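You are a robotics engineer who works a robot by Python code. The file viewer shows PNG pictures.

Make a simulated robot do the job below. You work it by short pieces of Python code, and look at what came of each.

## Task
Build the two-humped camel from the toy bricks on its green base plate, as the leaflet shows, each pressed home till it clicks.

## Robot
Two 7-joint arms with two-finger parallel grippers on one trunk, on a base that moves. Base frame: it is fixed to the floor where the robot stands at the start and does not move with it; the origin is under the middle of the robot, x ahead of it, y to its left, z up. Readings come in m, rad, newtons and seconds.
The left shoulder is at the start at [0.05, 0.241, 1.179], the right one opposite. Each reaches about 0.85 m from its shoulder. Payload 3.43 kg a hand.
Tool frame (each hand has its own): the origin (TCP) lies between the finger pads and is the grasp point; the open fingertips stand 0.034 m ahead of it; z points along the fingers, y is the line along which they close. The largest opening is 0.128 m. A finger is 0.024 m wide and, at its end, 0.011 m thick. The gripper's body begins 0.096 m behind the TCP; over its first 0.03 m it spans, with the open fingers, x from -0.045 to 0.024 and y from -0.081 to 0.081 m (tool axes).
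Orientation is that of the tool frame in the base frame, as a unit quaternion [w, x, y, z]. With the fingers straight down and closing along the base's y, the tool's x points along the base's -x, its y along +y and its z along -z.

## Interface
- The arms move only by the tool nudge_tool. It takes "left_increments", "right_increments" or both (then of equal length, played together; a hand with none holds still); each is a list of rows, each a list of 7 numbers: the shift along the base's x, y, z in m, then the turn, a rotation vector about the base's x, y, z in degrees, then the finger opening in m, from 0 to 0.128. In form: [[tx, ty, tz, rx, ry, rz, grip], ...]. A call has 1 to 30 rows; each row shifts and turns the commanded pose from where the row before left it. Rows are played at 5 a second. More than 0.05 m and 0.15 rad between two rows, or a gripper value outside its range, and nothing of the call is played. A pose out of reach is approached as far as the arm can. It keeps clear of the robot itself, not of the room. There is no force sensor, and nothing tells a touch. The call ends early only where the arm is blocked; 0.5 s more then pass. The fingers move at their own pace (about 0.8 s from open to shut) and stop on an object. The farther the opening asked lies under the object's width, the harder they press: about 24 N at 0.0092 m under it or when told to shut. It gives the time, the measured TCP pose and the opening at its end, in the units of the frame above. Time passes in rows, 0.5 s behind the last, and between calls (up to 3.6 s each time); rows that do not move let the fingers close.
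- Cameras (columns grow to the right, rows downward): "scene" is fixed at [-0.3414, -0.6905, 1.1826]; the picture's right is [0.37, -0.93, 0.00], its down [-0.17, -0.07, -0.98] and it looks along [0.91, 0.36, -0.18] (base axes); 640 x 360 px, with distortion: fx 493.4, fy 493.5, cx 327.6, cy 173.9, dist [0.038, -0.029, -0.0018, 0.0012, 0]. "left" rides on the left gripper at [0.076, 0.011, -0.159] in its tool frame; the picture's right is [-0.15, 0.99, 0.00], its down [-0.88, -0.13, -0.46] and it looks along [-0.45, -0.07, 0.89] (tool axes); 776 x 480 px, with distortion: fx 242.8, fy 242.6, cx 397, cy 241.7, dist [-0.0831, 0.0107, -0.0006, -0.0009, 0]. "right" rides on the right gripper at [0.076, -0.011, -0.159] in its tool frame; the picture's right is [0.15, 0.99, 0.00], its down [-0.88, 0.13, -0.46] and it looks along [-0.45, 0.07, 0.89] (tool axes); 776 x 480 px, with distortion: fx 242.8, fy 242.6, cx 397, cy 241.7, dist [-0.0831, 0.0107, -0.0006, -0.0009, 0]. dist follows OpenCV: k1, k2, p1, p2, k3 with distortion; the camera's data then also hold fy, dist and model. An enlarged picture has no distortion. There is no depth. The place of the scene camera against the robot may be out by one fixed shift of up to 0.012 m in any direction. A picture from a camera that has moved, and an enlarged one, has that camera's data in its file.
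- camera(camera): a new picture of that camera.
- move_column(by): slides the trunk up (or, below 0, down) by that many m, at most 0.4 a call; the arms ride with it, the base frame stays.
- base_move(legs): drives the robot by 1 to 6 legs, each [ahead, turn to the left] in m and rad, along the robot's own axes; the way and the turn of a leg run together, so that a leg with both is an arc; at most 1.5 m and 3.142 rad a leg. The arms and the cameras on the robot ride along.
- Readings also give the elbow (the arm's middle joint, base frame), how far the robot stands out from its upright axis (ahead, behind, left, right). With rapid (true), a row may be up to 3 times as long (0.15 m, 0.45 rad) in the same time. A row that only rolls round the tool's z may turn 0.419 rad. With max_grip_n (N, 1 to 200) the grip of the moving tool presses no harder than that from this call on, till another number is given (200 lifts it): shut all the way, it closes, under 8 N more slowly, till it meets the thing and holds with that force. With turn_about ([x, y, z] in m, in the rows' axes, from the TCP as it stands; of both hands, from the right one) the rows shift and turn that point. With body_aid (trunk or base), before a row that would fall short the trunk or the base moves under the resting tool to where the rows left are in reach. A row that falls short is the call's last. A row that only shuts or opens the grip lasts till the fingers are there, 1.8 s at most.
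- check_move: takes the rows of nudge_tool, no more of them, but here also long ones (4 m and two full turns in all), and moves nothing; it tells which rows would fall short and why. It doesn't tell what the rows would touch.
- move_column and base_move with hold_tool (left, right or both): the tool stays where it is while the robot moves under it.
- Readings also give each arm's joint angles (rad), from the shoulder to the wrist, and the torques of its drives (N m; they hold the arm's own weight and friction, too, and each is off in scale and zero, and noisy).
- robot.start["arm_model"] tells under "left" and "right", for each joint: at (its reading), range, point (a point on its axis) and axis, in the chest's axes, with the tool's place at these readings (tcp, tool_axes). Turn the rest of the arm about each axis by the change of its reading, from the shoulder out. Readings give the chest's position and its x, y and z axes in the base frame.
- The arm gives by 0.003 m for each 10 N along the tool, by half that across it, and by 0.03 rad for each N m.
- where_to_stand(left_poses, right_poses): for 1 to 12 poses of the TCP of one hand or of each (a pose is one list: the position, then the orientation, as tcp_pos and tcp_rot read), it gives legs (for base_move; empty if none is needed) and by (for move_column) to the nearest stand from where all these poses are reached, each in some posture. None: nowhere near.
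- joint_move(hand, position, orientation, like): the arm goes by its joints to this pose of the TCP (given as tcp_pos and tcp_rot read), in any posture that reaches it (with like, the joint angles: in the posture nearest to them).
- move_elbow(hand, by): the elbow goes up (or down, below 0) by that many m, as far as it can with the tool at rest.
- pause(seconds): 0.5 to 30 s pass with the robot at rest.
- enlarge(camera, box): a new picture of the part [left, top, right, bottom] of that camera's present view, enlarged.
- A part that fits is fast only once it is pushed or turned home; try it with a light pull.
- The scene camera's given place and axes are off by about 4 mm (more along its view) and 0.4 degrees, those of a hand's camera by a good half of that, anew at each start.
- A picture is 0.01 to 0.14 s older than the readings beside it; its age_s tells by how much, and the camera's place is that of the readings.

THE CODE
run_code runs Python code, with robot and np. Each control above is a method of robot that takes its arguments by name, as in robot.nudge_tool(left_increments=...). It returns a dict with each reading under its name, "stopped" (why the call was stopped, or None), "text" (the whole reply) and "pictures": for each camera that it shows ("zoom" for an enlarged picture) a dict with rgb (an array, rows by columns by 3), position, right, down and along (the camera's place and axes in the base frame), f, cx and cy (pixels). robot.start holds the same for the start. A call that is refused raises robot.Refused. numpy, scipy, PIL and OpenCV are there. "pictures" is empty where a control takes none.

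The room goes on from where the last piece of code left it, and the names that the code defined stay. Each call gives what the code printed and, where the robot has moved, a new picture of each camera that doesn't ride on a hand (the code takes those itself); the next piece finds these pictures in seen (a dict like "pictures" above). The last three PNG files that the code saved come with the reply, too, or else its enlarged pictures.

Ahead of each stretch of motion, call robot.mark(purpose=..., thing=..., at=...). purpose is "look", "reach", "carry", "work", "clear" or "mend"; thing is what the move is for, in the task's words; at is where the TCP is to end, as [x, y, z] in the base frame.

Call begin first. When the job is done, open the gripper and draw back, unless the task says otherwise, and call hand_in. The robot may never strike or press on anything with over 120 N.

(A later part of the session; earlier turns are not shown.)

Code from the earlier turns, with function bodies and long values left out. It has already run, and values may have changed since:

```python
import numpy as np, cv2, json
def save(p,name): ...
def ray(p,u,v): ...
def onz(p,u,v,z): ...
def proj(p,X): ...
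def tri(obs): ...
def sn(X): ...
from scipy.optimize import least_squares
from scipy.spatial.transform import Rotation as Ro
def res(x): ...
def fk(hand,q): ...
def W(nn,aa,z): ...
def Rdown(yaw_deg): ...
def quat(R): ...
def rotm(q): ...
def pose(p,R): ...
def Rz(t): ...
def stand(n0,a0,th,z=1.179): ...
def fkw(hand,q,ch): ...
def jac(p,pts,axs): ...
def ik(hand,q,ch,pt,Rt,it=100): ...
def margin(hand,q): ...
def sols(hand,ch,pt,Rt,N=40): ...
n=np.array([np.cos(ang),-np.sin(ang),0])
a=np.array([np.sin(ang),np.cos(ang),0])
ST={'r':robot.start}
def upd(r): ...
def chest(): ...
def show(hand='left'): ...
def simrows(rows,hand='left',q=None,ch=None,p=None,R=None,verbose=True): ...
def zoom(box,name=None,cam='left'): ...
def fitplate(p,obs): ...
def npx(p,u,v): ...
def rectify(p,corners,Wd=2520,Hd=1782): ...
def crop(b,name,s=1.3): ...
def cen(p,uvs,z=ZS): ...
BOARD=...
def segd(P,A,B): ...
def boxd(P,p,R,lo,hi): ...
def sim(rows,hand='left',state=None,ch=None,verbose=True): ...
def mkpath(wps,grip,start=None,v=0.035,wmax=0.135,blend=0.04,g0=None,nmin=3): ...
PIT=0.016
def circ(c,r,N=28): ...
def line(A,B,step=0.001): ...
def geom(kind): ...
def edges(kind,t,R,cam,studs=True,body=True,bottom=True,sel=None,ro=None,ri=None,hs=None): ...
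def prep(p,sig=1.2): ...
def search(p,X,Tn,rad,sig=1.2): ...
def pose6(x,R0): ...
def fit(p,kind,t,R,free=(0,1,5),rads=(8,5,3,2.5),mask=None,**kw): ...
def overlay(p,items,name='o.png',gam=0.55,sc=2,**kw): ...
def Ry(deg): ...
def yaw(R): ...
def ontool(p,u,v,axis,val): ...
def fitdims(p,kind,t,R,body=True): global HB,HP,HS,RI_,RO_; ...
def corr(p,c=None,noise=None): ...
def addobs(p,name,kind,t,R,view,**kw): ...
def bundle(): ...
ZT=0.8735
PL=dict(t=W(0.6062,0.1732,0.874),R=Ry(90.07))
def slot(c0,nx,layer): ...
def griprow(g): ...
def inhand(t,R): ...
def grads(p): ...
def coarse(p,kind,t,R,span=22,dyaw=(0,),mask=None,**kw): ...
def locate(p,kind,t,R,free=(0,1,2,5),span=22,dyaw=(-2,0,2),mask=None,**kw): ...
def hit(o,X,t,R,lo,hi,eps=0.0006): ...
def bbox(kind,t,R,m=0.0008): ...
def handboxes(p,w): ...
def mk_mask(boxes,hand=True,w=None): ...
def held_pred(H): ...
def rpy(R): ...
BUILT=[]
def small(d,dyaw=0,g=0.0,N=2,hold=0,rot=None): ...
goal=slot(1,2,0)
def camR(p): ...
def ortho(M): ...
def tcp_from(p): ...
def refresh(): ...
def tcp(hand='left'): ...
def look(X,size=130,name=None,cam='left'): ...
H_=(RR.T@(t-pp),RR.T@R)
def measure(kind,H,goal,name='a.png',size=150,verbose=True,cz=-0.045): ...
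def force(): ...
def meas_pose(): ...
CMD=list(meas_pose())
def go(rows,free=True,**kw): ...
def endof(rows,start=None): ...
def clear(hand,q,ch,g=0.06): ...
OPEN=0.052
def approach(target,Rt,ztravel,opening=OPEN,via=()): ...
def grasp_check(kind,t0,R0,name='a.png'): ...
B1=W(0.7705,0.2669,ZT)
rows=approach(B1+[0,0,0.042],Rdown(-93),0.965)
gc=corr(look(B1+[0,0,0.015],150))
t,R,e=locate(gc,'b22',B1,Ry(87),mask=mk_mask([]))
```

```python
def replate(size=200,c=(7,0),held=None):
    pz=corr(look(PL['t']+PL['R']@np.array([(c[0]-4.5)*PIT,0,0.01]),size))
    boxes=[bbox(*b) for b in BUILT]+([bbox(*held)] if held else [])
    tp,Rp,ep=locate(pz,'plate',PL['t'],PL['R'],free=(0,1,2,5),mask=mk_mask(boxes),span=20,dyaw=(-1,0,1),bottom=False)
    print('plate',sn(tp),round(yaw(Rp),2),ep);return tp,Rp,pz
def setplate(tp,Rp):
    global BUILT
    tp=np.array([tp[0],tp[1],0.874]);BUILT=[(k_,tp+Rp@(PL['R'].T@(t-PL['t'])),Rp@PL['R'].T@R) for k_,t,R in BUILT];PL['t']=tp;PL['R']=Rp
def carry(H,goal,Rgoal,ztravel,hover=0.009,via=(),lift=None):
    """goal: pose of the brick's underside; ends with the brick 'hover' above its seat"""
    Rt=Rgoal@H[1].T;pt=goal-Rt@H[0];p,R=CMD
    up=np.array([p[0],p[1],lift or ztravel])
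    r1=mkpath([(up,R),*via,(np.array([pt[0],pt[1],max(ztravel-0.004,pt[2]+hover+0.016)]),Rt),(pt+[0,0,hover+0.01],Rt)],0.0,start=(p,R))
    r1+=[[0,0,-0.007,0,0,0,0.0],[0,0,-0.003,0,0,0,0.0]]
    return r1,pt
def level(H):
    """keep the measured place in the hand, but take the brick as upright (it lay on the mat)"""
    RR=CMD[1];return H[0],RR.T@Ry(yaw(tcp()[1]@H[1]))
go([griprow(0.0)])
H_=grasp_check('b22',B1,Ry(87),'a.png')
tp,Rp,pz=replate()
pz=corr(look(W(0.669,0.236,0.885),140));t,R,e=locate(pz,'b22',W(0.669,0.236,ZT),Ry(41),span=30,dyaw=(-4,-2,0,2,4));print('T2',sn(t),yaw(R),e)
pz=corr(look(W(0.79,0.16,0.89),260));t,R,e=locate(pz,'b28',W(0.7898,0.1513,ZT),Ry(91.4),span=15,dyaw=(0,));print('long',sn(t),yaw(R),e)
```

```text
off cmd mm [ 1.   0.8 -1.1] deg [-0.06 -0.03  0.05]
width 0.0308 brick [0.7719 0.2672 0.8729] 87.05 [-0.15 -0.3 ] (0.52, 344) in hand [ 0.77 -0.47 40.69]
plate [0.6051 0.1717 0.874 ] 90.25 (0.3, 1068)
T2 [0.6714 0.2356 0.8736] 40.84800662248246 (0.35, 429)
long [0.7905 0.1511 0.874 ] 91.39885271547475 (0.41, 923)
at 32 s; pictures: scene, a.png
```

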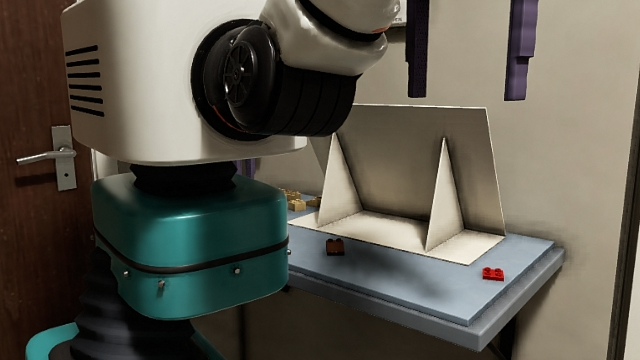

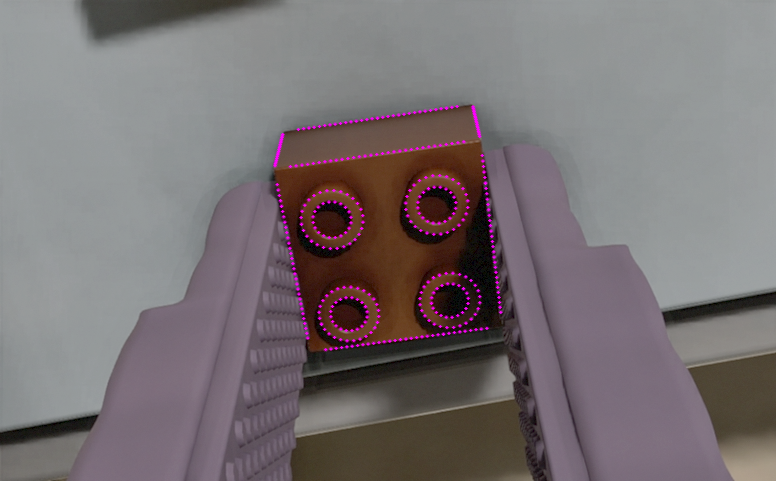

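```python
setplate(tp,Rp)
H_=level(H_);goal=slot(6,2,0)
rows,pt=carry(H_,goal,PL['R'],0.955);sim(rows)
robot.mark(purpose='carry',thing='second brown 2x2 brick (foot) to the green base plate',at=pt.tolist())
go(rows);show();tq0=np.array(ST['r']['left_joint torques'])
m=measure('b22',H_,goal,size=170,cz=-0.055)
```

```text
sim 11 rows q [ 1.76  1.83 -1.78  2.   -1.62  1.57 -1.14] elbow [0.324 0.312 1.167] margins [1.18 0.74 0.78 0.51 1.24 0.38 1.43] err 0.0 {'upper': 0.261, 'fore': 0.188, 'wrist': 0.192, 'body': 0.209, 'cam': 0.131, 'fing': 0.234, 'wall': 0.029, 'side': 0.033}
  off cmd mm [ 1.3  0.6 -1.6] deg [ 0.19 -0.13 -0.42]
t 34.3 stopped None tcp(n,a,z) [0.6055 0.2051 0.9286] x [-0.0032 -1.     -0.002 ] z [ 0.0026  0.002  -1.    ] w 0.0308 elbow [0.3238 0.3119 1.1599] q [1.796, 1.829, -1.799, 2.009, -1.63, 1.585, -1.14]
tcp [0.6055 0.2051 0.9286] plate shift mm [ 0.33  0.9  -0.33] yaw 90.19 (0.29, 598)
brick-goal mm [ 0.74 -0.41  7.83] dyaw -0.46 (0.46, 348) | 6dof [ 0.58 -0.67  9.04] tilt [-0.06 -0.71] (0.36, 372) inhand [ 1.23 -0.28 39.47]
at 34 s; pictures: scene, a.png
```

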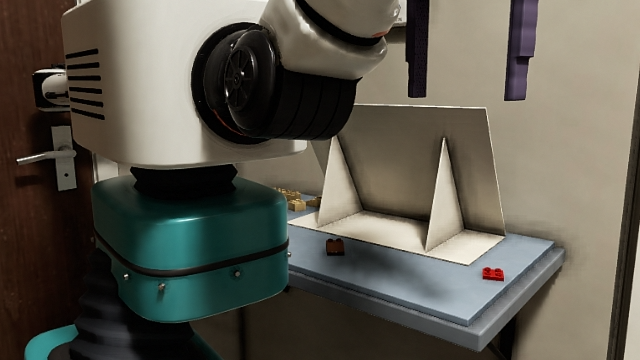

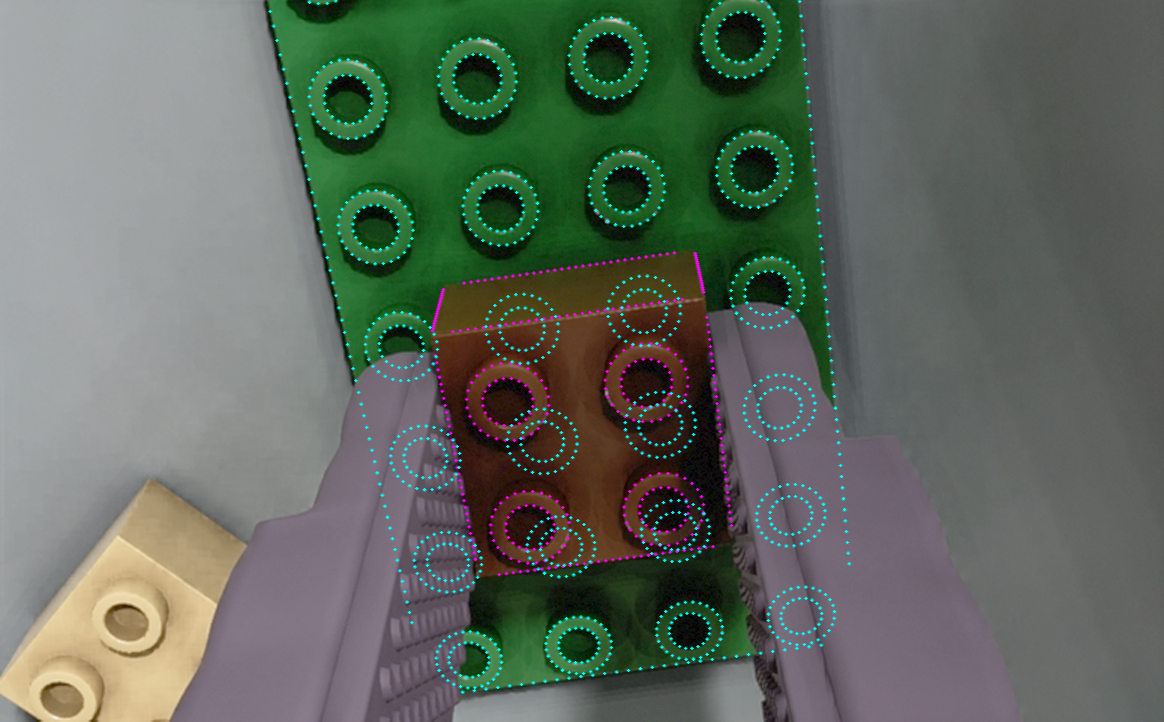

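```python
BIAS=np.array([0.00005,0.0002,0])
def err_of(m):
    return sn((m['err']+m['err6'])/2)-BIAS
def align(kind,H,goal,m,tol=0.00042,zmin=0.0052,maxit=3,**kw):
    for it in range(maxit):
        e=err_of(m)
        if max(abs(e[0]),abs(e[1]))<tol and abs(m['dyaw'])<0.6: return m,True
        dz=-max(0,min(e[2]-zmin,0.003 if it==0 else 0.002))
        dy=-m['dyaw'] if abs(m['dyaw'])>0.2 else 0
        print(' correct',(-e[:2]*1e3).round(2),round(dz*1e3,1),round(dy,2))
        go(small(W(-e[0],-e[1],dz),dy,N=1,hold=1),free=False)
        m=measure(kind,H,goal,**kw)
    e=err_of(m);return m,max(abs(e[0]),abs(e[1]))<tol*1.3
def press(m,F=23):
    e=err_of(m);d=e[2]+F/2100.
    global tq0;tq0=np.array(ST['r']['left_joint torques'])
    N=int(np.ceil(d/0.004))
    go(small([0,0,-d],N=N,hold=1),free=False);print('pressed',round(d*1e3,1),'force',force());return d
m,ok=align('b22',H_,goal,m,size=170,cz=-0.055);print(ok)
if ok:
    robot.mark(purpose='work',thing='press the second brown brick home',at=pt.tolist())
    press(m);m=measure('b22',H_,goal,size=170,cz=-0.055)
```

```text
correct [-0.61  0.74] -3.0 0.46
tcp [0.6025 0.205  0.925 ] plate shift mm [-1.11  0.55 -0.83] yaw 90.2 (0.3, 579)
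brick-goal mm [-0.83 -0.1   4.79] dyaw -0.02 (0.52, 348) | 6dof [-0.98 -0.32  5.98] tilt [-0.07 -0.77] (0.36, 374) inhand [ 1.18 -0.29 39.5 ]
 correct [0.96 0.41] -0.2 0
tcp [0.6041 0.2052 0.9246] plate shift mm [-0.09  0.19 -0.95] yaw 90.29 (0.31, 583)
brick-goal mm [-0.2   0.4   4.41] dyaw -0.01 (0.5, 349) | 6dof [-0.35  0.16  5.64] tilt [-0.05 -0.78] (0.35, 373) inhand [ 1.2  -0.27 39.46]
True
pressed 16.0 force [ 0.3 -0.5 17.7]
tcp [0.6028 0.2048 0.9194] plate shift mm [-1.73 -0.46 -0.23] yaw 90.22 (0.34, 596)
brick-goal mm [ 0.2   0.6  -1.46] dyaw -0.18 (0.51, 350) | 6dof [ 0.02  0.39 -0.36] tilt [-0.09 -0.58] (0.32, 361) inhand [ 1.12 -0.3  39.59]
at 36 s; pictures: scene, a.png
```

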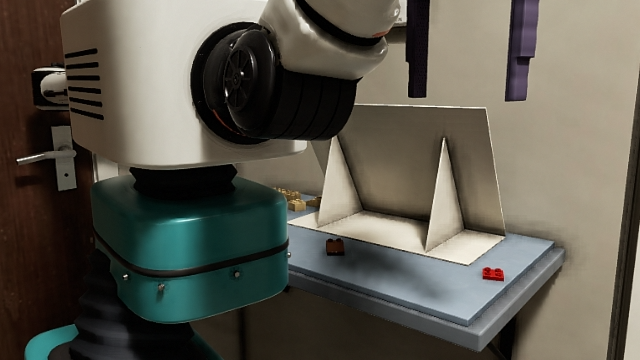

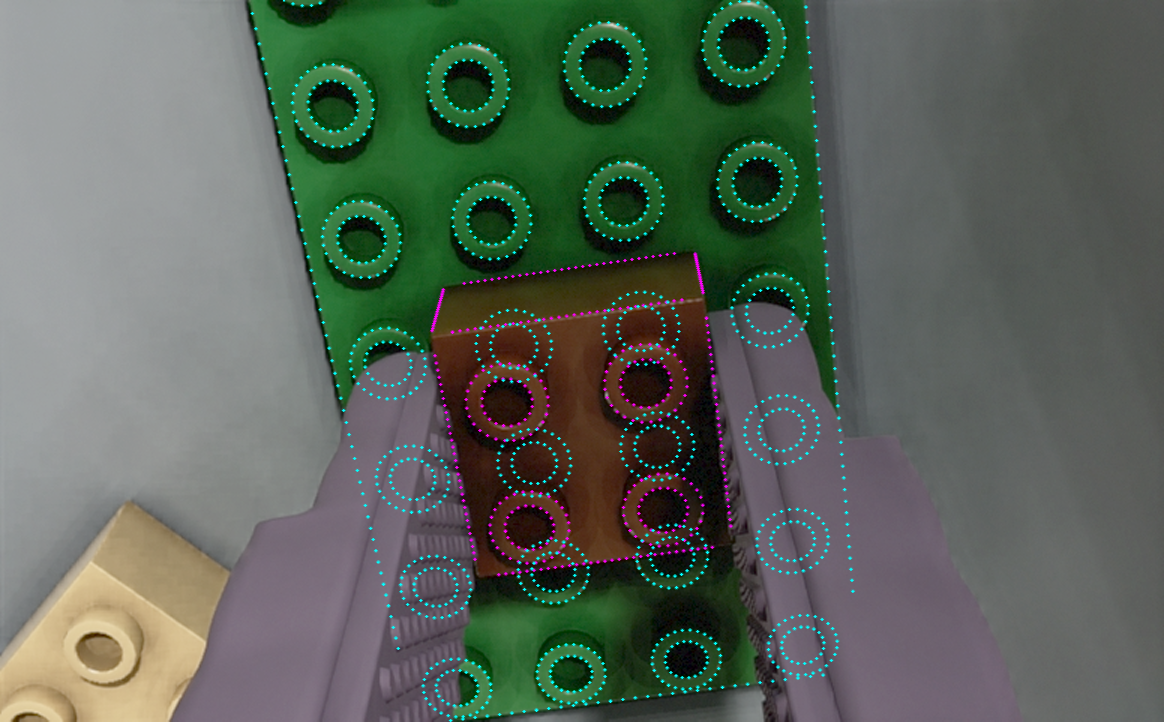

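```python
BIAS=np.array([0.0,0.00033,-0.0003])
def err_of(m): return sn(m['err6'])-BIAS
def pulltest(kind,H,goal,F,lift=0.0022,**kw):
    d=F/1950.+lift
    go(small([0,0,d],N=3,hold=1),free=False);print('pull',round(d*1e3,1),'force',force())
    return measure(kind,H,goal,**kw)
def release(down=0.0025,opening=OPEN):
    go(small([0,0,-down],N=1)+[griprow(opening)],free=False)
robot.mark(purpose='work',thing='light pull on the second brown brick',at=(pt+[0,0,0.002]).tolist())
m=pulltest('b22',H_,goal,17.7,size=170,cz=-0.055)
if err_of(m)[2]<0.0008:
    robot.mark(purpose='clear',thing='second brown brick',at=(pt+[0,0,0.035]).tolist())
    release(opening=0.046);BUILT.append(('b22',goal,PL['R']))
    T2=W(0.671,0.2356,ZT)
    rows=approach(T2+[0,0,0.042],Rdown(-139.1),0.955,0.046);sim(rows)
    robot.mark(purpose='reach',thing='first tan 2x2 brick (leg)',at=(T2+[0,0,0.042]).tolist())
    go(rows);show()
    gc=corr(look(T2+[0,0,0.015],150));t,R,e=locate(gc,'b22',T2,Ry(40.85),mask=mk_mask([]));print(sn(t),yaw(R),e,inhand(t,R)[0]*1e3)
    overlay(gc,[('b22',t,R)],'b.png',sc=1);save(ST['full'],'l.png')
```

```text
pull 11.3 force [-0.  -0.4 -0.5]
tcp [0.6035 0.2051 0.9213] plate shift mm [-1.17 -0.05  1.7 ] yaw 90.23 (0.36, 594)
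brick-goal mm [ 0.24  0.65 -1.53] dyaw -0.21 (0.51, 350) | 6dof [ 0.04  0.43 -0.39] tilt [ 0.25 -0.76] (0.34, 351) inhand [ 1.12 -0.29 39.54]
sim 12 rows q [ 1.8   1.66 -1.87  1.71 -1.6   1.5  -2.13] elbow [0.376 0.305 1.173] margins [1.11 0.72 0.7  0.5  1.23 0.34 0.87] err 0.0 {'upper': 0.297, 'fore': 0.189, 'wrist': 0.192, 'body': 0.194, 'cam': 0.131, 'fing': 0.221, 'wall': 0.125, 'side': 0.033}
  off cmd mm [-1.1 -1.   0.5] deg [0.26 0.08 0.08]
t 41.0 stopped None tcp(n,a,z) [0.6687 0.2349 0.9158] x [-0.7555 -0.6551 -0.0011] z [-0.0025  0.0045 -1.    ] w 0.0457 elbow [0.3811 0.3036 1.1752] q [1.705, 1.641, -1.784, 1.696, -1.593, 1.494, -2.122]
[0.6703 0.2358 0.874 ] 40.80735871268773 (0.37, 383) [-1.7548 -0.5672 41.8412]
at 41 s; pictures: scene, a.png, b.png, l.png
```

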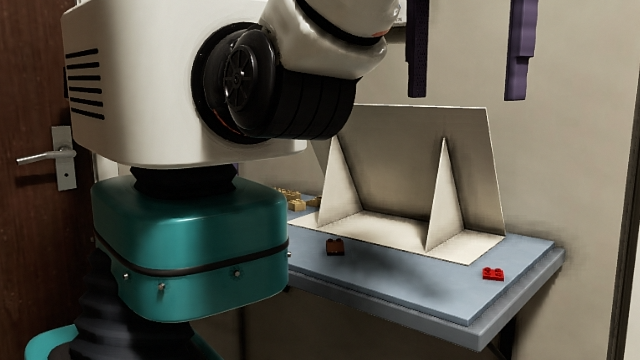

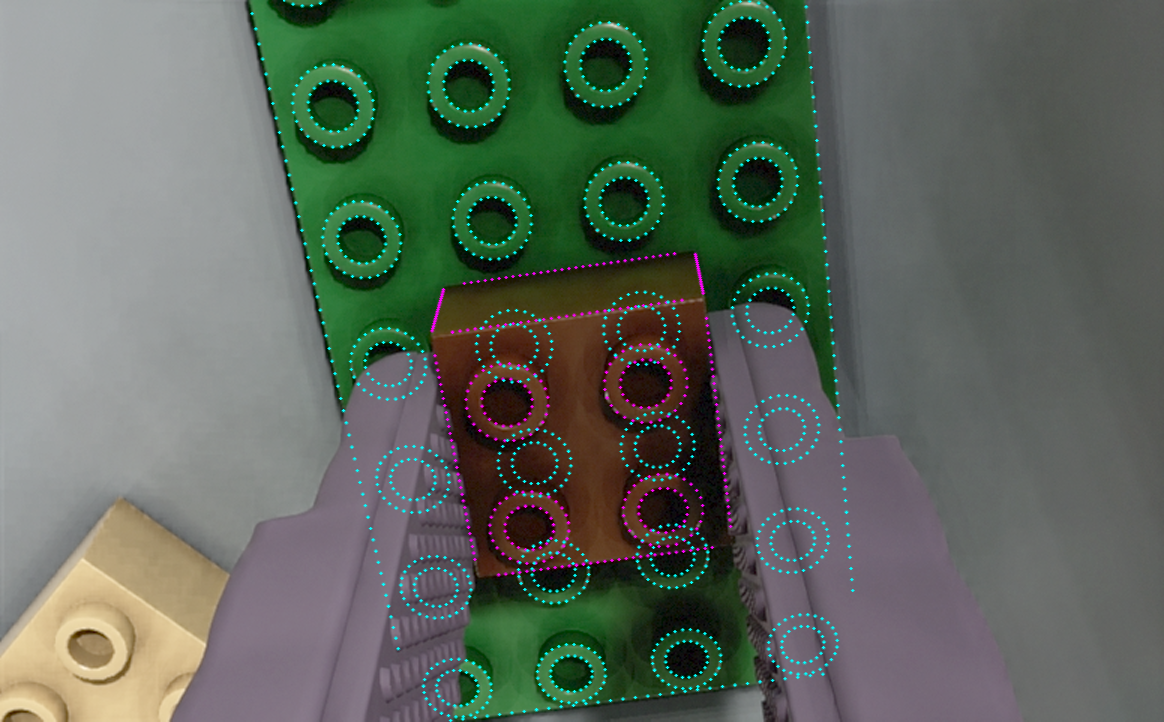

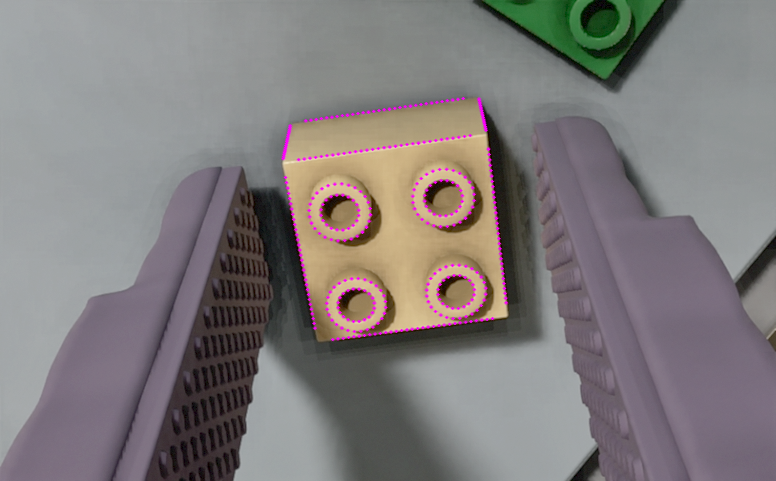

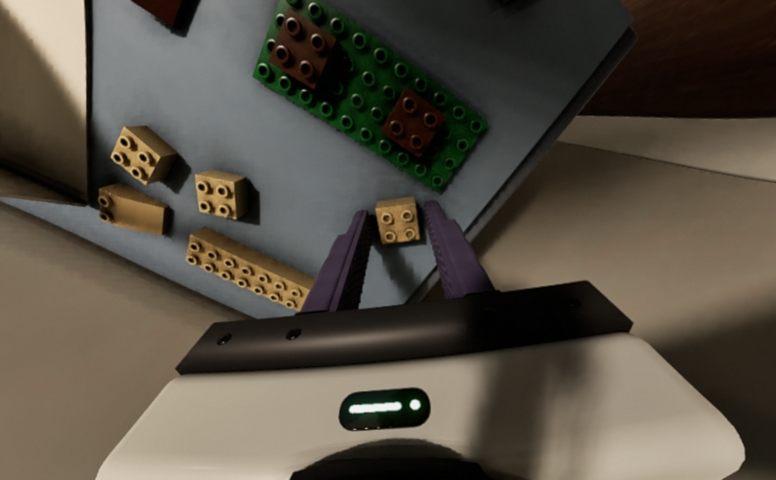

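```python
_edges=edges
def parts_local(): return [('plate',np.zeros(3),np.eye(3))]+[(k_,PL['R'].T@(t-PL['t']),PL['R'].T@R) for k_,t,R in BUILT]
def edges(kind,t,R,cam,**kw):
    if kind!='asm': return _edges(kind,t,R,cam,**kw)
    c=R.T@(cam-t);ps_=parts_local();P=[];T=[];K=[]
    for i,(k_,tl,Rl) in enumerate(ps_):
        p,tt,kk=_edges(k_,tl,Rl,c,bottom=(k_!='plate'));p=p@Rl.T+tl;tt=tt@Rl.T;v=np.ones(len(p),bool)
        for j,b in enumerate(ps_):
            if j!=i: v&=~hit(c,p,*bbox(*b,m=0.0005))
        P.append(p[v]);T.append(tt[v]);K.append(kk[v])
    return np.vstack(P),np.vstack(T),np.concatenate(K)
def fit(p,kind,t,R,free=(0,1,5),rads=(8,5,3,2.5),mask=None,tiltprior=None,**kw):
    ps_=p if isinstance(p,list) else [p]
    x=np.r_[t,0,0,0].astype(float);free=list(free)
    for rad in rads:
        D=[]
        for p_ in ps_:
            t_,R_=pose6(x,R);P,T,K=edges(kind,t_,R_,np.array(p_['position']),**kw)
            X=P@R_.T+t_
            if mask is not None: m=mask(p_,X)>0;P,T,X=P[m],T[m],X[m]
            uv,nn,w_=search(p_,X,T@R_.T,rad,2.0 if rad>5 else 1.2)
            m=w_>0;D.append((p_,P[m],uv[m],nn[m],w_[m]))
        def res(y):
            xx=x.copy();xx[free]=y*1e-3;t_,R_=pose6(xx,R)
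            r=[((proj(p_,P@R_.T+t_)-uv)*nn).sum(1)*w_ for p_,P,uv,nn,w_ in D]
            if tiltprior: r.append(np.repeat(R_[:2,2]/np.radians(tiltprior)*0.2,25))
            return np.concatenate(r)
        s=least_squares(res,x[free]*1e3,loss='cauchy',f_scale=max(0.7,rad/4),x_scale=1.0);x[free]=s.x*1e-3
    t_,R_=pose6(x,R)
    return t_,R_,(round(float(np.median(np.abs(s.fun))),2),len(s.fun))
def measure(kind,H,goal,name='a.png',size=170,verbose=True,cz=-0.055):
    kc=corr(look(tcp()[0]+[0,0,cz],size))
    tb,Rb=held_pred(H)
    hm=mk_mask([],w=ST['r']['left_width']+0.002)
    tb,Rb,e=locate(kc,kind,tb,Rb,free=(0,1,5),span=12,dyaw=(-1,0,1),mask=hm)
    tb6,Rb6,e6=fit(kc,kind,tb,Rb,free=(0,1,2,3,4,5),rads=(4,3,2.5,2.5),mask=hm)
    mk=mk_mask([bbox(kind,tb6,Rb6)])
    tp,Rp,ep=locate(kc,'asm',PL['t'],PL['R'],free=(0,1,2,5),mask=mk,span=16,dyaw=(0,))
    tp6,Rp6,ep6=fit(kc,'asm',tp,Rp,free=(0,1,2,3,4,5),rads=(3,2.5),mask=mk,tiltprior=0.12)
    gl=PL['R'].T@(goal-PL['t']);g=tp+Rp@gl;g6=tp6+Rp6@gl
    dy=(yaw(Rb6)-yaw(Rp6)+45)%90-45
    if verbose:
        print('asm shift',(sn(tp6-PL['t'])*1e3).round(1),'yaw',round(yaw(Rp6),2),'tilt',rpy(Rp6),ep6,'| err',(sn(tb6-g6)*1e3).round(2),'(flat',(sn(tb6-g)*1e3).round(2),') dyaw',round(dy,2),'tilt',rpy(Rb6),e6,'inhand',(inhand(tb6,Rb6)[0]*1e3).round(2))
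    if name: overlay(kc,[(kind,tb6,Rb6),('asm',tp6,Rp6)],name,sc=1.5)
    return dict(err6=tb6-g6,dyaw=dy,R6=Rb6,t6=tb6,pic=kc,tp=tp6,Rp=Rp6)
def replate(size=240,c=4.5,z=0.015,held=None,name=None):
    pz=corr(look(PL['t']+PL['R']@np.array([(c-4.5)*PIT,0,z]),size))
    mk=mk_mask([bbox(*held)] if held else [])
    tp,Rp,ep=locate(pz,'asm',PL['t'],PL['R'],free=(0,1,2,5),mask=mk,span=14,dyaw=(-0.7,0,0.7))
    print('asm',sn(tp),round(yaw(Rp),2),ep)
    if name: overlay(pz,[('asm',tp,Rp)],name,sc=1.5)
    return tp,Rp,pz
go([griprow(0.0)])
H_=grasp_check('b22',T2,Ry(40.85),'a.png')
tp,Rp,pz=replate(290,name='b.png')
for b in BUILT:
    gl=PL['R'].T@(b[1]-PL['t']);g=tp+Rp@gl
    t,R,e=fit(pz,b[0],g,Rp,free=(0,1,2,5),rads=(3,2.5));print(sn(t-g)*1e3,e)
```

```text
off cmd mm [-0.8 -0.6  0.2] deg [0.18 0.05 0.06]
width 0.0306 brick [0.6702 0.2362 0.8737] 40.83 [-0.5  -0.46] (0.21, 343) in hand [-1.88 -0.45 41.98]
asm [0.6018 0.1716 0.8742] 90.38 (0.35, 2208)
[ 0.074  -0.1243 -0.225 ] (0.39, 348)
[ 0.0447 -0.1485  1.2664] (0.24, 316)
at 42 s; pictures: scene, a.png, b.png
```

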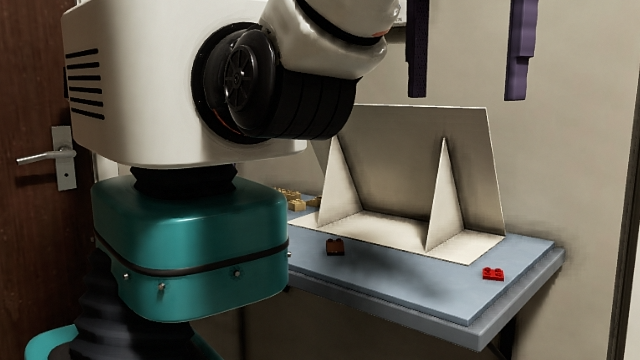

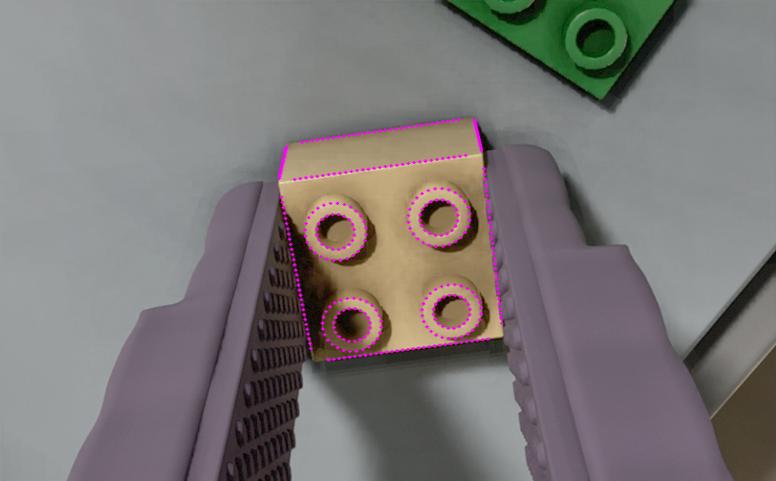

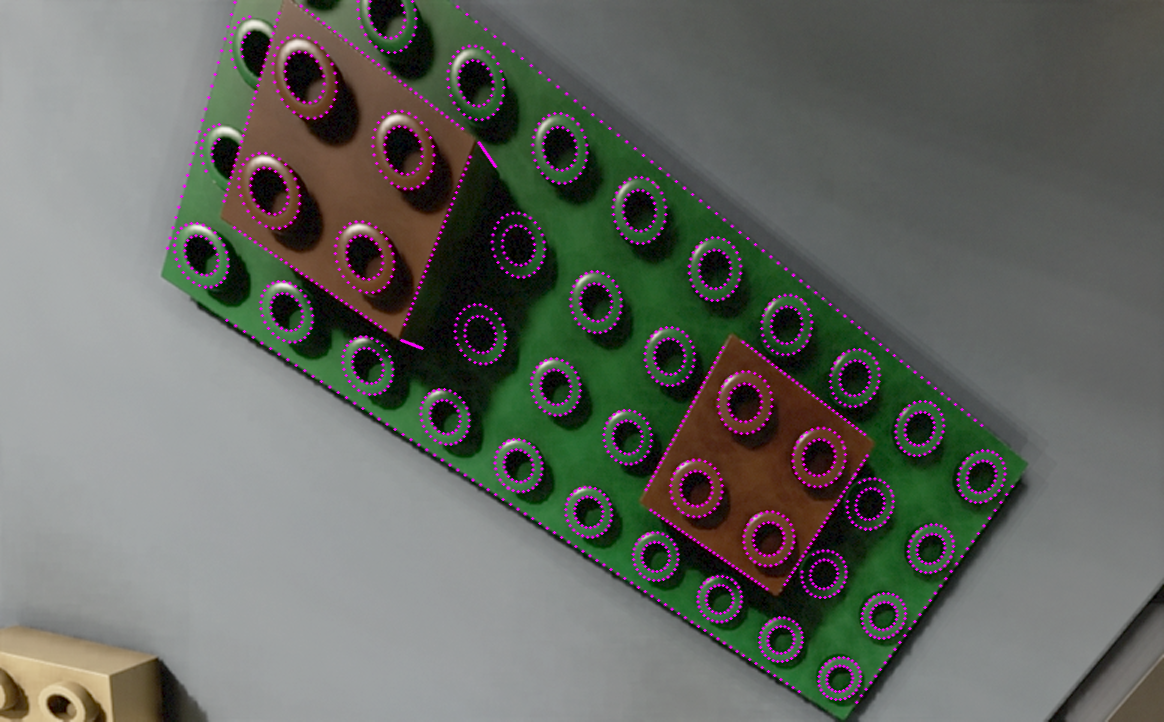

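```python
def sideview(name='c.png',size=120,z=0.03,held=None):
    pz=look(PL['t']+[0,0,z],size,None,'right');pz['tcp']=tcp()
    mk=mk_mask([bbox(*held)] if held else [])
    t0,R0=coarse(pz,'asm',PL['t'],PL['R'],40,(0,),mk)
    tp,Rp,ep=fit(pz,'asm',t0,R0,free=(0,1,2,3,4,5),rads=(6,4,3,2.5),mask=mk)
    print('side',sn(tp),round(yaw(Rp),2),rpy(Rp),ep)
    ps_=parts_local()
    for i,(k_,tl,Rl) in enumerate(ps_):
        mk2=mk_mask([bbox(kk,tp+Rp@t2,Rp@R2,m=0.0003) for j,(kk,t2,R2) in enumerate(ps_) if j!=i]+([bbox(*held)] if held else []))
        try:
            t,R,e=fit(pz,k_,tp+Rp@tl,Rp@Rl,free=(2,),rads=(4,3,2.5),mask=mk2,bottom=False);print('   ',k_,(tl*1e3).round(0),'dz mm',round((t-tp-Rp@tl)[2]*1e3,2),e)
        except Exception as ex: print('   ',k_,'hidden')
    if name: overlay(pz,[('asm',tp,Rp)],name,sc=1.5)
    return pz
sideview();
setplate(tp,Rp)
H_=level(H_);goal=slot(6,2,1)
rows,pt=carry(H_,goal,PL['R'],0.962,hover=0.008);sim(rows)
robot.mark(purpose='carry',thing='first tan 2x2 brick (leg) onto the front foot',at=pt.tolist())
go(rows);show()
m=measure('b22',H_,goal)
```

```text
side [0.6048 0.1701 0.8721] 90.19 [0.04 0.06] (0.33, 1830)
    plate [0. 0. 0.] dz mm -0.01 (0.34, 1153)
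    b22 [-48.  -0.   6.] dz mm 0.06 (0.4, 352)
    b22 [32. -0.  6.] dz mm 0.01 (0.31, 344)
sim 12 rows q [ 1.77  1.84 -1.71  2.03 -1.59  1.65 -1.12] elbow [0.322 0.312 1.165] margins [1.18 0.73 0.81 0.48 1.27 0.31 0.88] err 0.0 {'upper': 0.297, 'fore': 0.189, 'wrist': 0.189, 'body': 0.194, 'cam': 0.128, 'fing': 0.23, 'wall': 0.123, 'side': 0.033}
  off cmd mm [-0.6 -0.5 -0.8] deg [0.16 0.06 0.  ]
t 44.9 stopped None tcp(n,a,z) [0.6008 0.2005 0.9493] x [ 0.0091 -1.     -0.0036] z [-0.0042  0.0035 -1.    ] w 0.0306 elbow [0.3248 0.3111 1.1615] q [1.792, 1.831, -1.724, 2.026, -1.597, 1.653, -1.115]
asm shift [ 1.4 -0.9  0.7] yaw 90.37 tilt [ 0.02 -0.08] (0.29, 655) | err [-1.97 -0.41  7.56] (flat [-1.96 -0.42  7.52] ) dyaw 0.05 tilt [ 0.22 -0.58] (0.27, 323) inhand [-1.54 -0.35 41.38]
at 45 s; pictures: scene, c.png, a.png
```

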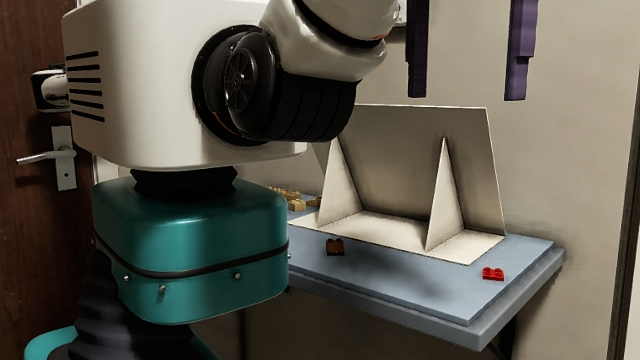

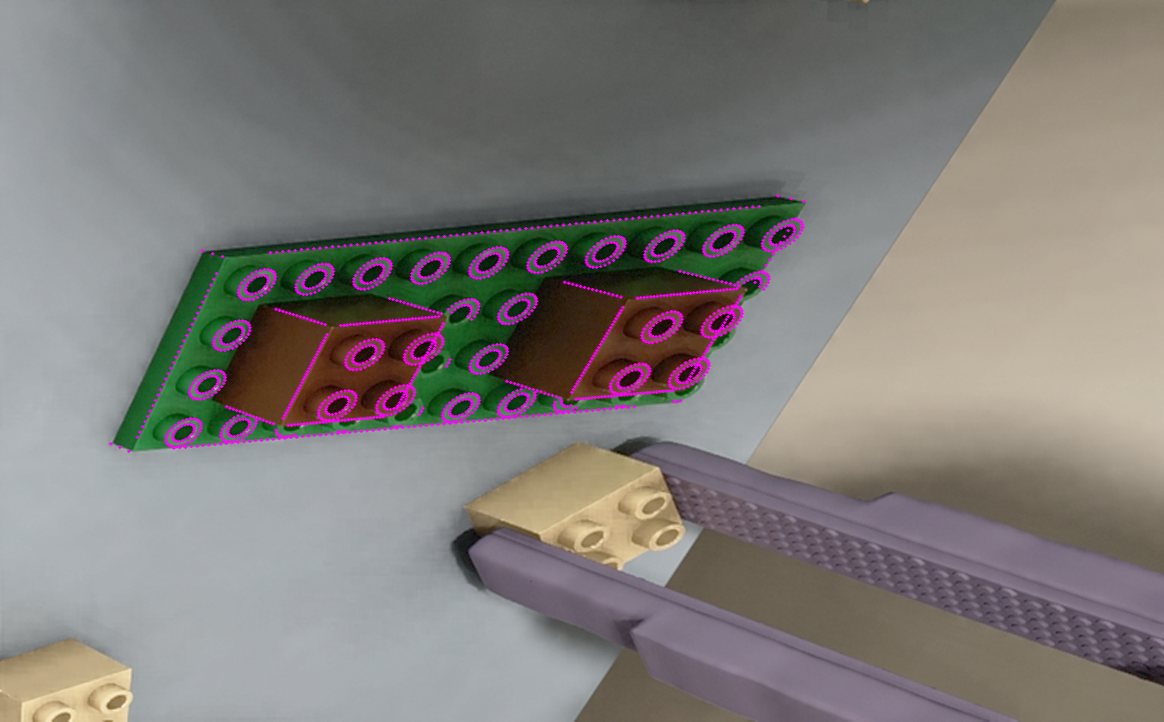

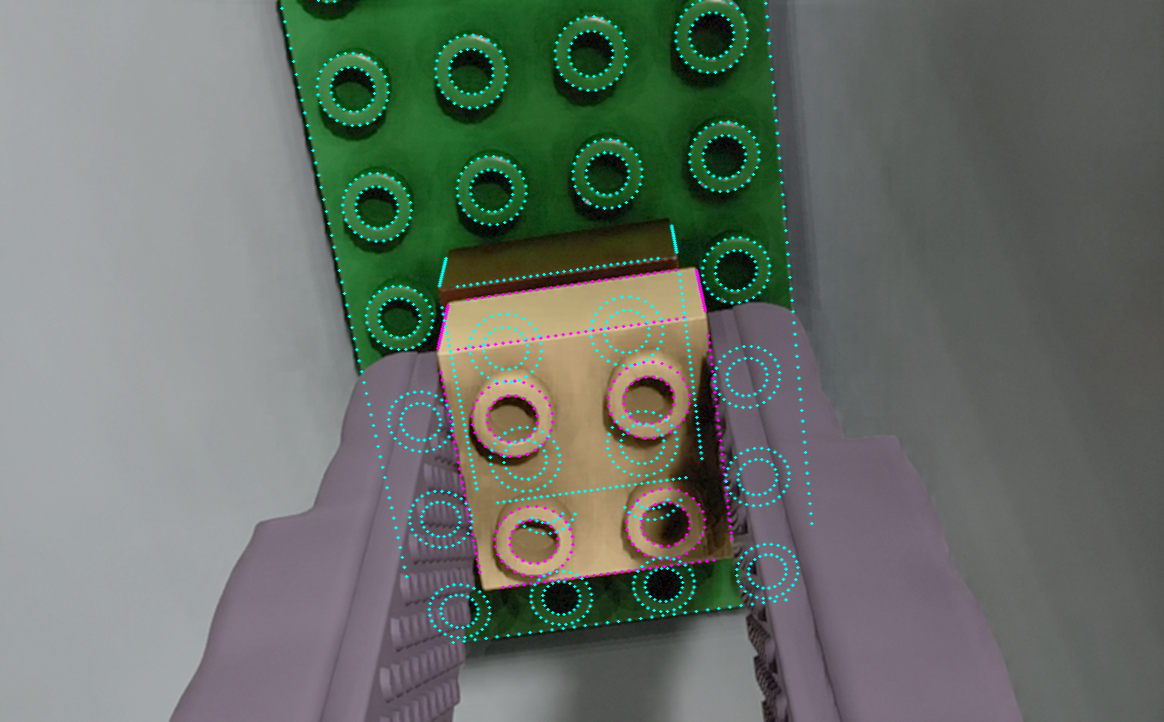

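```python
def place(kind,H,goal,m,what,pt,F=24,**kw):
    m,ok=align(kind,H,goal,m,**kw);print('aligned',ok)
    if not ok: return m,None
    robot.mark(purpose='work',thing='press '+what+' home',at=pt.tolist())
    press(m,F);Fz=force()[2];m=measure(kind,H,goal,**{k_:v for k_,v in kw.items() if k_ in('size','cz','name')})
    return m,Fz
m,Fz=place('b22',H_,goal,m,'the first tan leg brick',pt)
def sidecheck(kind,goal,name='c.png',size=130,z=0.03):
    pz=look(PL['t']+[0,0,z],size,None,'right');pz['tcp']=tcp()
    mk=mk_mask([bbox(kind,goal,GR)])
    t0,R0=coarse(pz,'asm',PL['t'],PL['R'],40,(0,),mk)
    tp,Rp,ep=fit(pz,'asm',t0,R0,free=(0,1,2,3,4,5),rads=(6,4,3,2.5),mask=mk)
    g=tp+Rp@(PL['R'].T@(goal-PL['t']));Rg=Rp@PL['R'].T@GR
    ps_=parts_local()
    t,R,e=fit(pz,kind,g,Rg,free=(2,),rads=(10,5,3,2.5),mask=mk_mask([bbox(kk,tp+Rp@t2,Rp@R2,m=0.0003) for kk,t2,R2 in ps_]),bottom=False)
    print('side: asm',sn(tp),round(yaw(Rp),2),rpy(Rp),ep,'dz mm',round((t-g)[2]*1e3,2),e)
    if name: overlay(pz,[(kind,t,R),('asm',tp,Rp)],name,sc=1.5)
GR=PL['R'];sidecheck('b22',goal)
```

```text
correct [1.97 0.74] -2.7 0
asm shift [ 1.8 -0.1 -1.2] yaw 90.37 tilt [-0.08 -0.07] (0.3, 658) | err [-0.61  0.99  5.44] (flat [-0.63  0.99  5.38] ) dyaw 0.08 tilt [ 0.06 -0.52] (0.23, 323) inhand [-1.53 -0.34 41.35]
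 correct [ 0.61 -0.66] -0.5 0
asm shift [ 1.6 -0.6  1.1] yaw 90.43 tilt [-0.03 -0.05] (0.29, 666) | err [-0.38  0.39  4.75] (flat [-0.38  0.39  4.71] ) dyaw 0.02 tilt [ 0.09 -0.51] (0.24, 326) inhand [-1.56 -0.35 41.42]
aligned True
pressed 16.5 force [-0.8  1.7 21.1]
asm shift [0.9 0.2 0.1] yaw 90.44 tilt [-0.08 -0.13] (0.25, 655) | err [0.01 0.14 0.12] (flat [-0.01  0.14  0.02] ) dyaw 0.06 tilt [ 0.1  -0.84] (0.21, 325) inhand [-1.58 -0.28 41.32]
side: asm [0.6049 0.1706 0.8727] 90.12 [-0.03 -0.04] (0.35, 1495) dz mm -0.13 (0.36, 249)
at 47 s; pictures: scene, a.png, c.png
```

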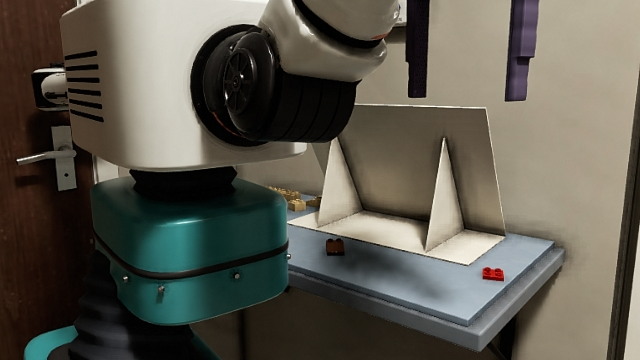

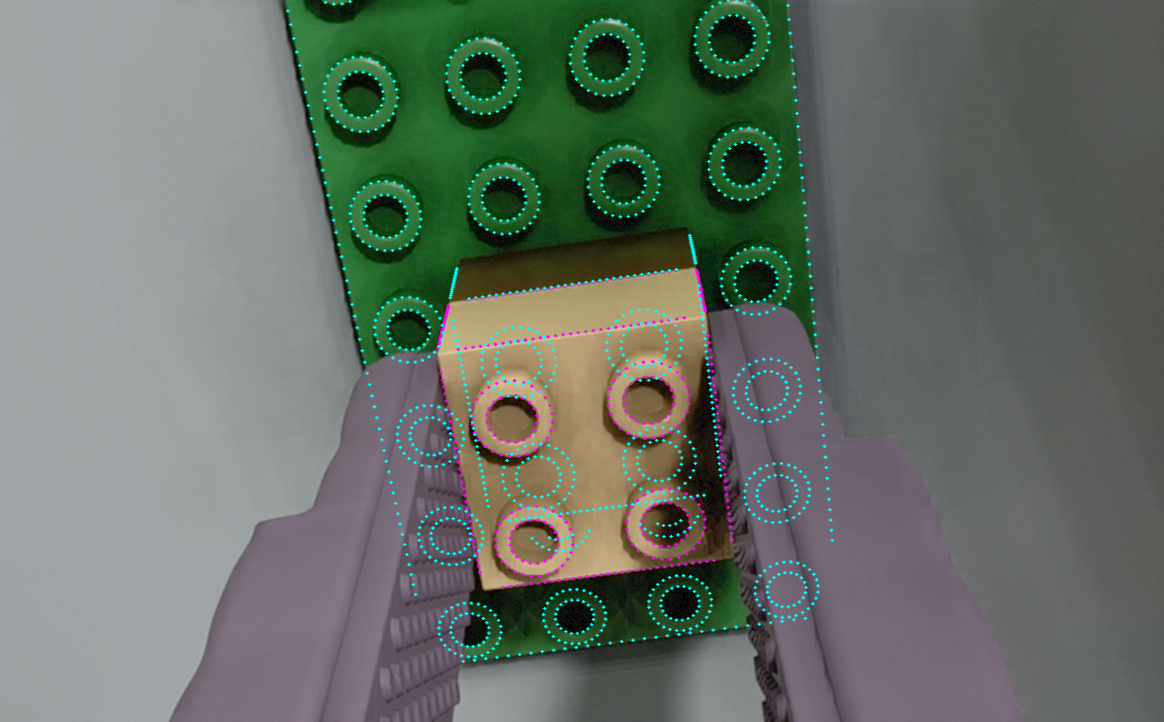

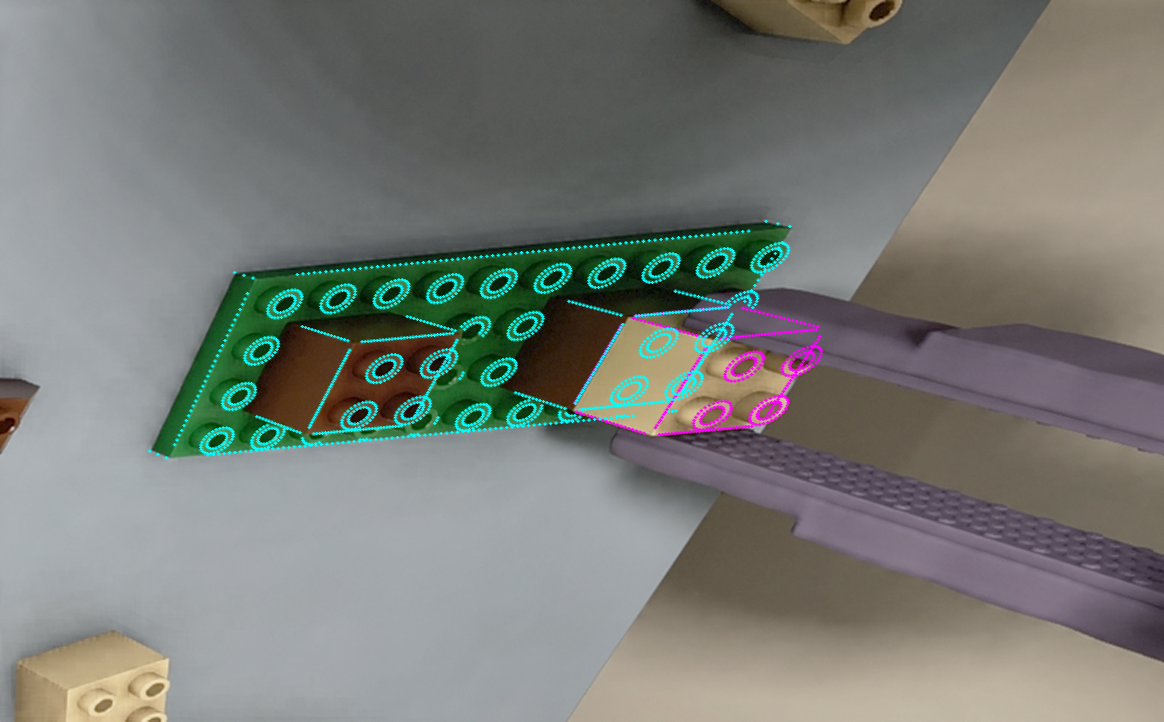

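```python
BIAS=np.array([0.0,0.00017,0.0])
def finish(kind,H,goal,Fz,what,pt,opening=0.046,**kw):
    robot.mark(purpose='work',thing='light pull on '+what,at=(pt+[0,0,0.002]).tolist())
    m=pulltest(kind,H,goal,Fz,**kw)
    if err_of(m)[2]>0.0009: print('CAME OFF');return m,False
    robot.mark(purpose='clear',thing=what,at=(pt+[0,0,0.035]).tolist())
    release(opening=opening);BUILT.append((kind,goal,GR));return m,True
def reach(kind,pos,byaw,tyaw,ztravel,what,opening=0.046,dz=0.042,via=(),off=np.zeros(3),Rt=None):
    Rt=Rdown(tyaw) if Rt is None else Rt
    tg=pos+off-Rt[:,2]*dz
    rows=approach(tg,Rt,ztravel,opening,via);sim(rows)
    c=robot.check_move(left_increments=rows)['text']
    if c!='every row is in reach': print(c);return None
    robot.mark(purpose='reach',thing=what,at=tg.tolist())
    go(rows);show()
    gc=corr(look(pos+[0,0,0.015],150));t,R,e=locate(gc,kind,pos,Ry(byaw),mask=mk_mask([]));print(sn(t),yaw(R),e,inhand(t,R)[0]*1e3)
    overlay(gc,[(kind,t,R)],'b.png',sc=1);save(ST['full'],'l.png');return t,R
m,ok=finish('b22',H_,goal,Fz,'the first tan leg brick',pt)
if ok:
    T3=W(0.7285,0.1004,ZT);loc=reach('b22',T3,109.5,-70.5,0.975,'second tan 2x2 brick (leg)')
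```

```text
pull 13.0 force [-0.7  0.5  1.1]
asm shift [ 0.8 -2.   1. ] yaw 90.32 tilt [-0.   -0.08] (0.27, 655) | err [0.05 0.16 0.21] (flat [0.05 0.16 0.15] ) dyaw 0.05 tilt [ 0.27 -0.67] (0.22, 330) inhand [-1.57 -0.29 41.3 ]
sim 11 rows q [ 1.73  1.3  -1.86  1.7  -1.54  1.43 -0.59] elbow [0.476 0.263 1.191] margins [1.09 0.73 0.71 0.49 1.26 0.3  1.89] err 0.0 {'upper': 0.258, 'fore': 0.085, 'wrist': 0.079, 'body': 0.084, 'cam': 0.012, 'fing': 0.105, 'wall': 0.072, 'side': 0.032}
  off cmd mm [-0.1  0.4 -0.5] deg [-0.17 -0.1  -0.04]
t 51.5 stopped None tcp(n,a,z) [0.7281 0.1005 0.9155] x [ 0.3327 -0.943   0.0051] z [ 0.0016 -0.0049 -1.    ] w 0.0452 elbow [0.4794 0.2633 1.1922] q [1.733, 1.295, -1.857, 1.689, -1.541, 1.435, -0.597]
[0.7289 0.0997 0.8732] 109.3506114079015 (0.29, 380) [ 0.7972 -0.5382 42.3304]
at 52 s; pictures: scene, a.png, b.png, l.png
```

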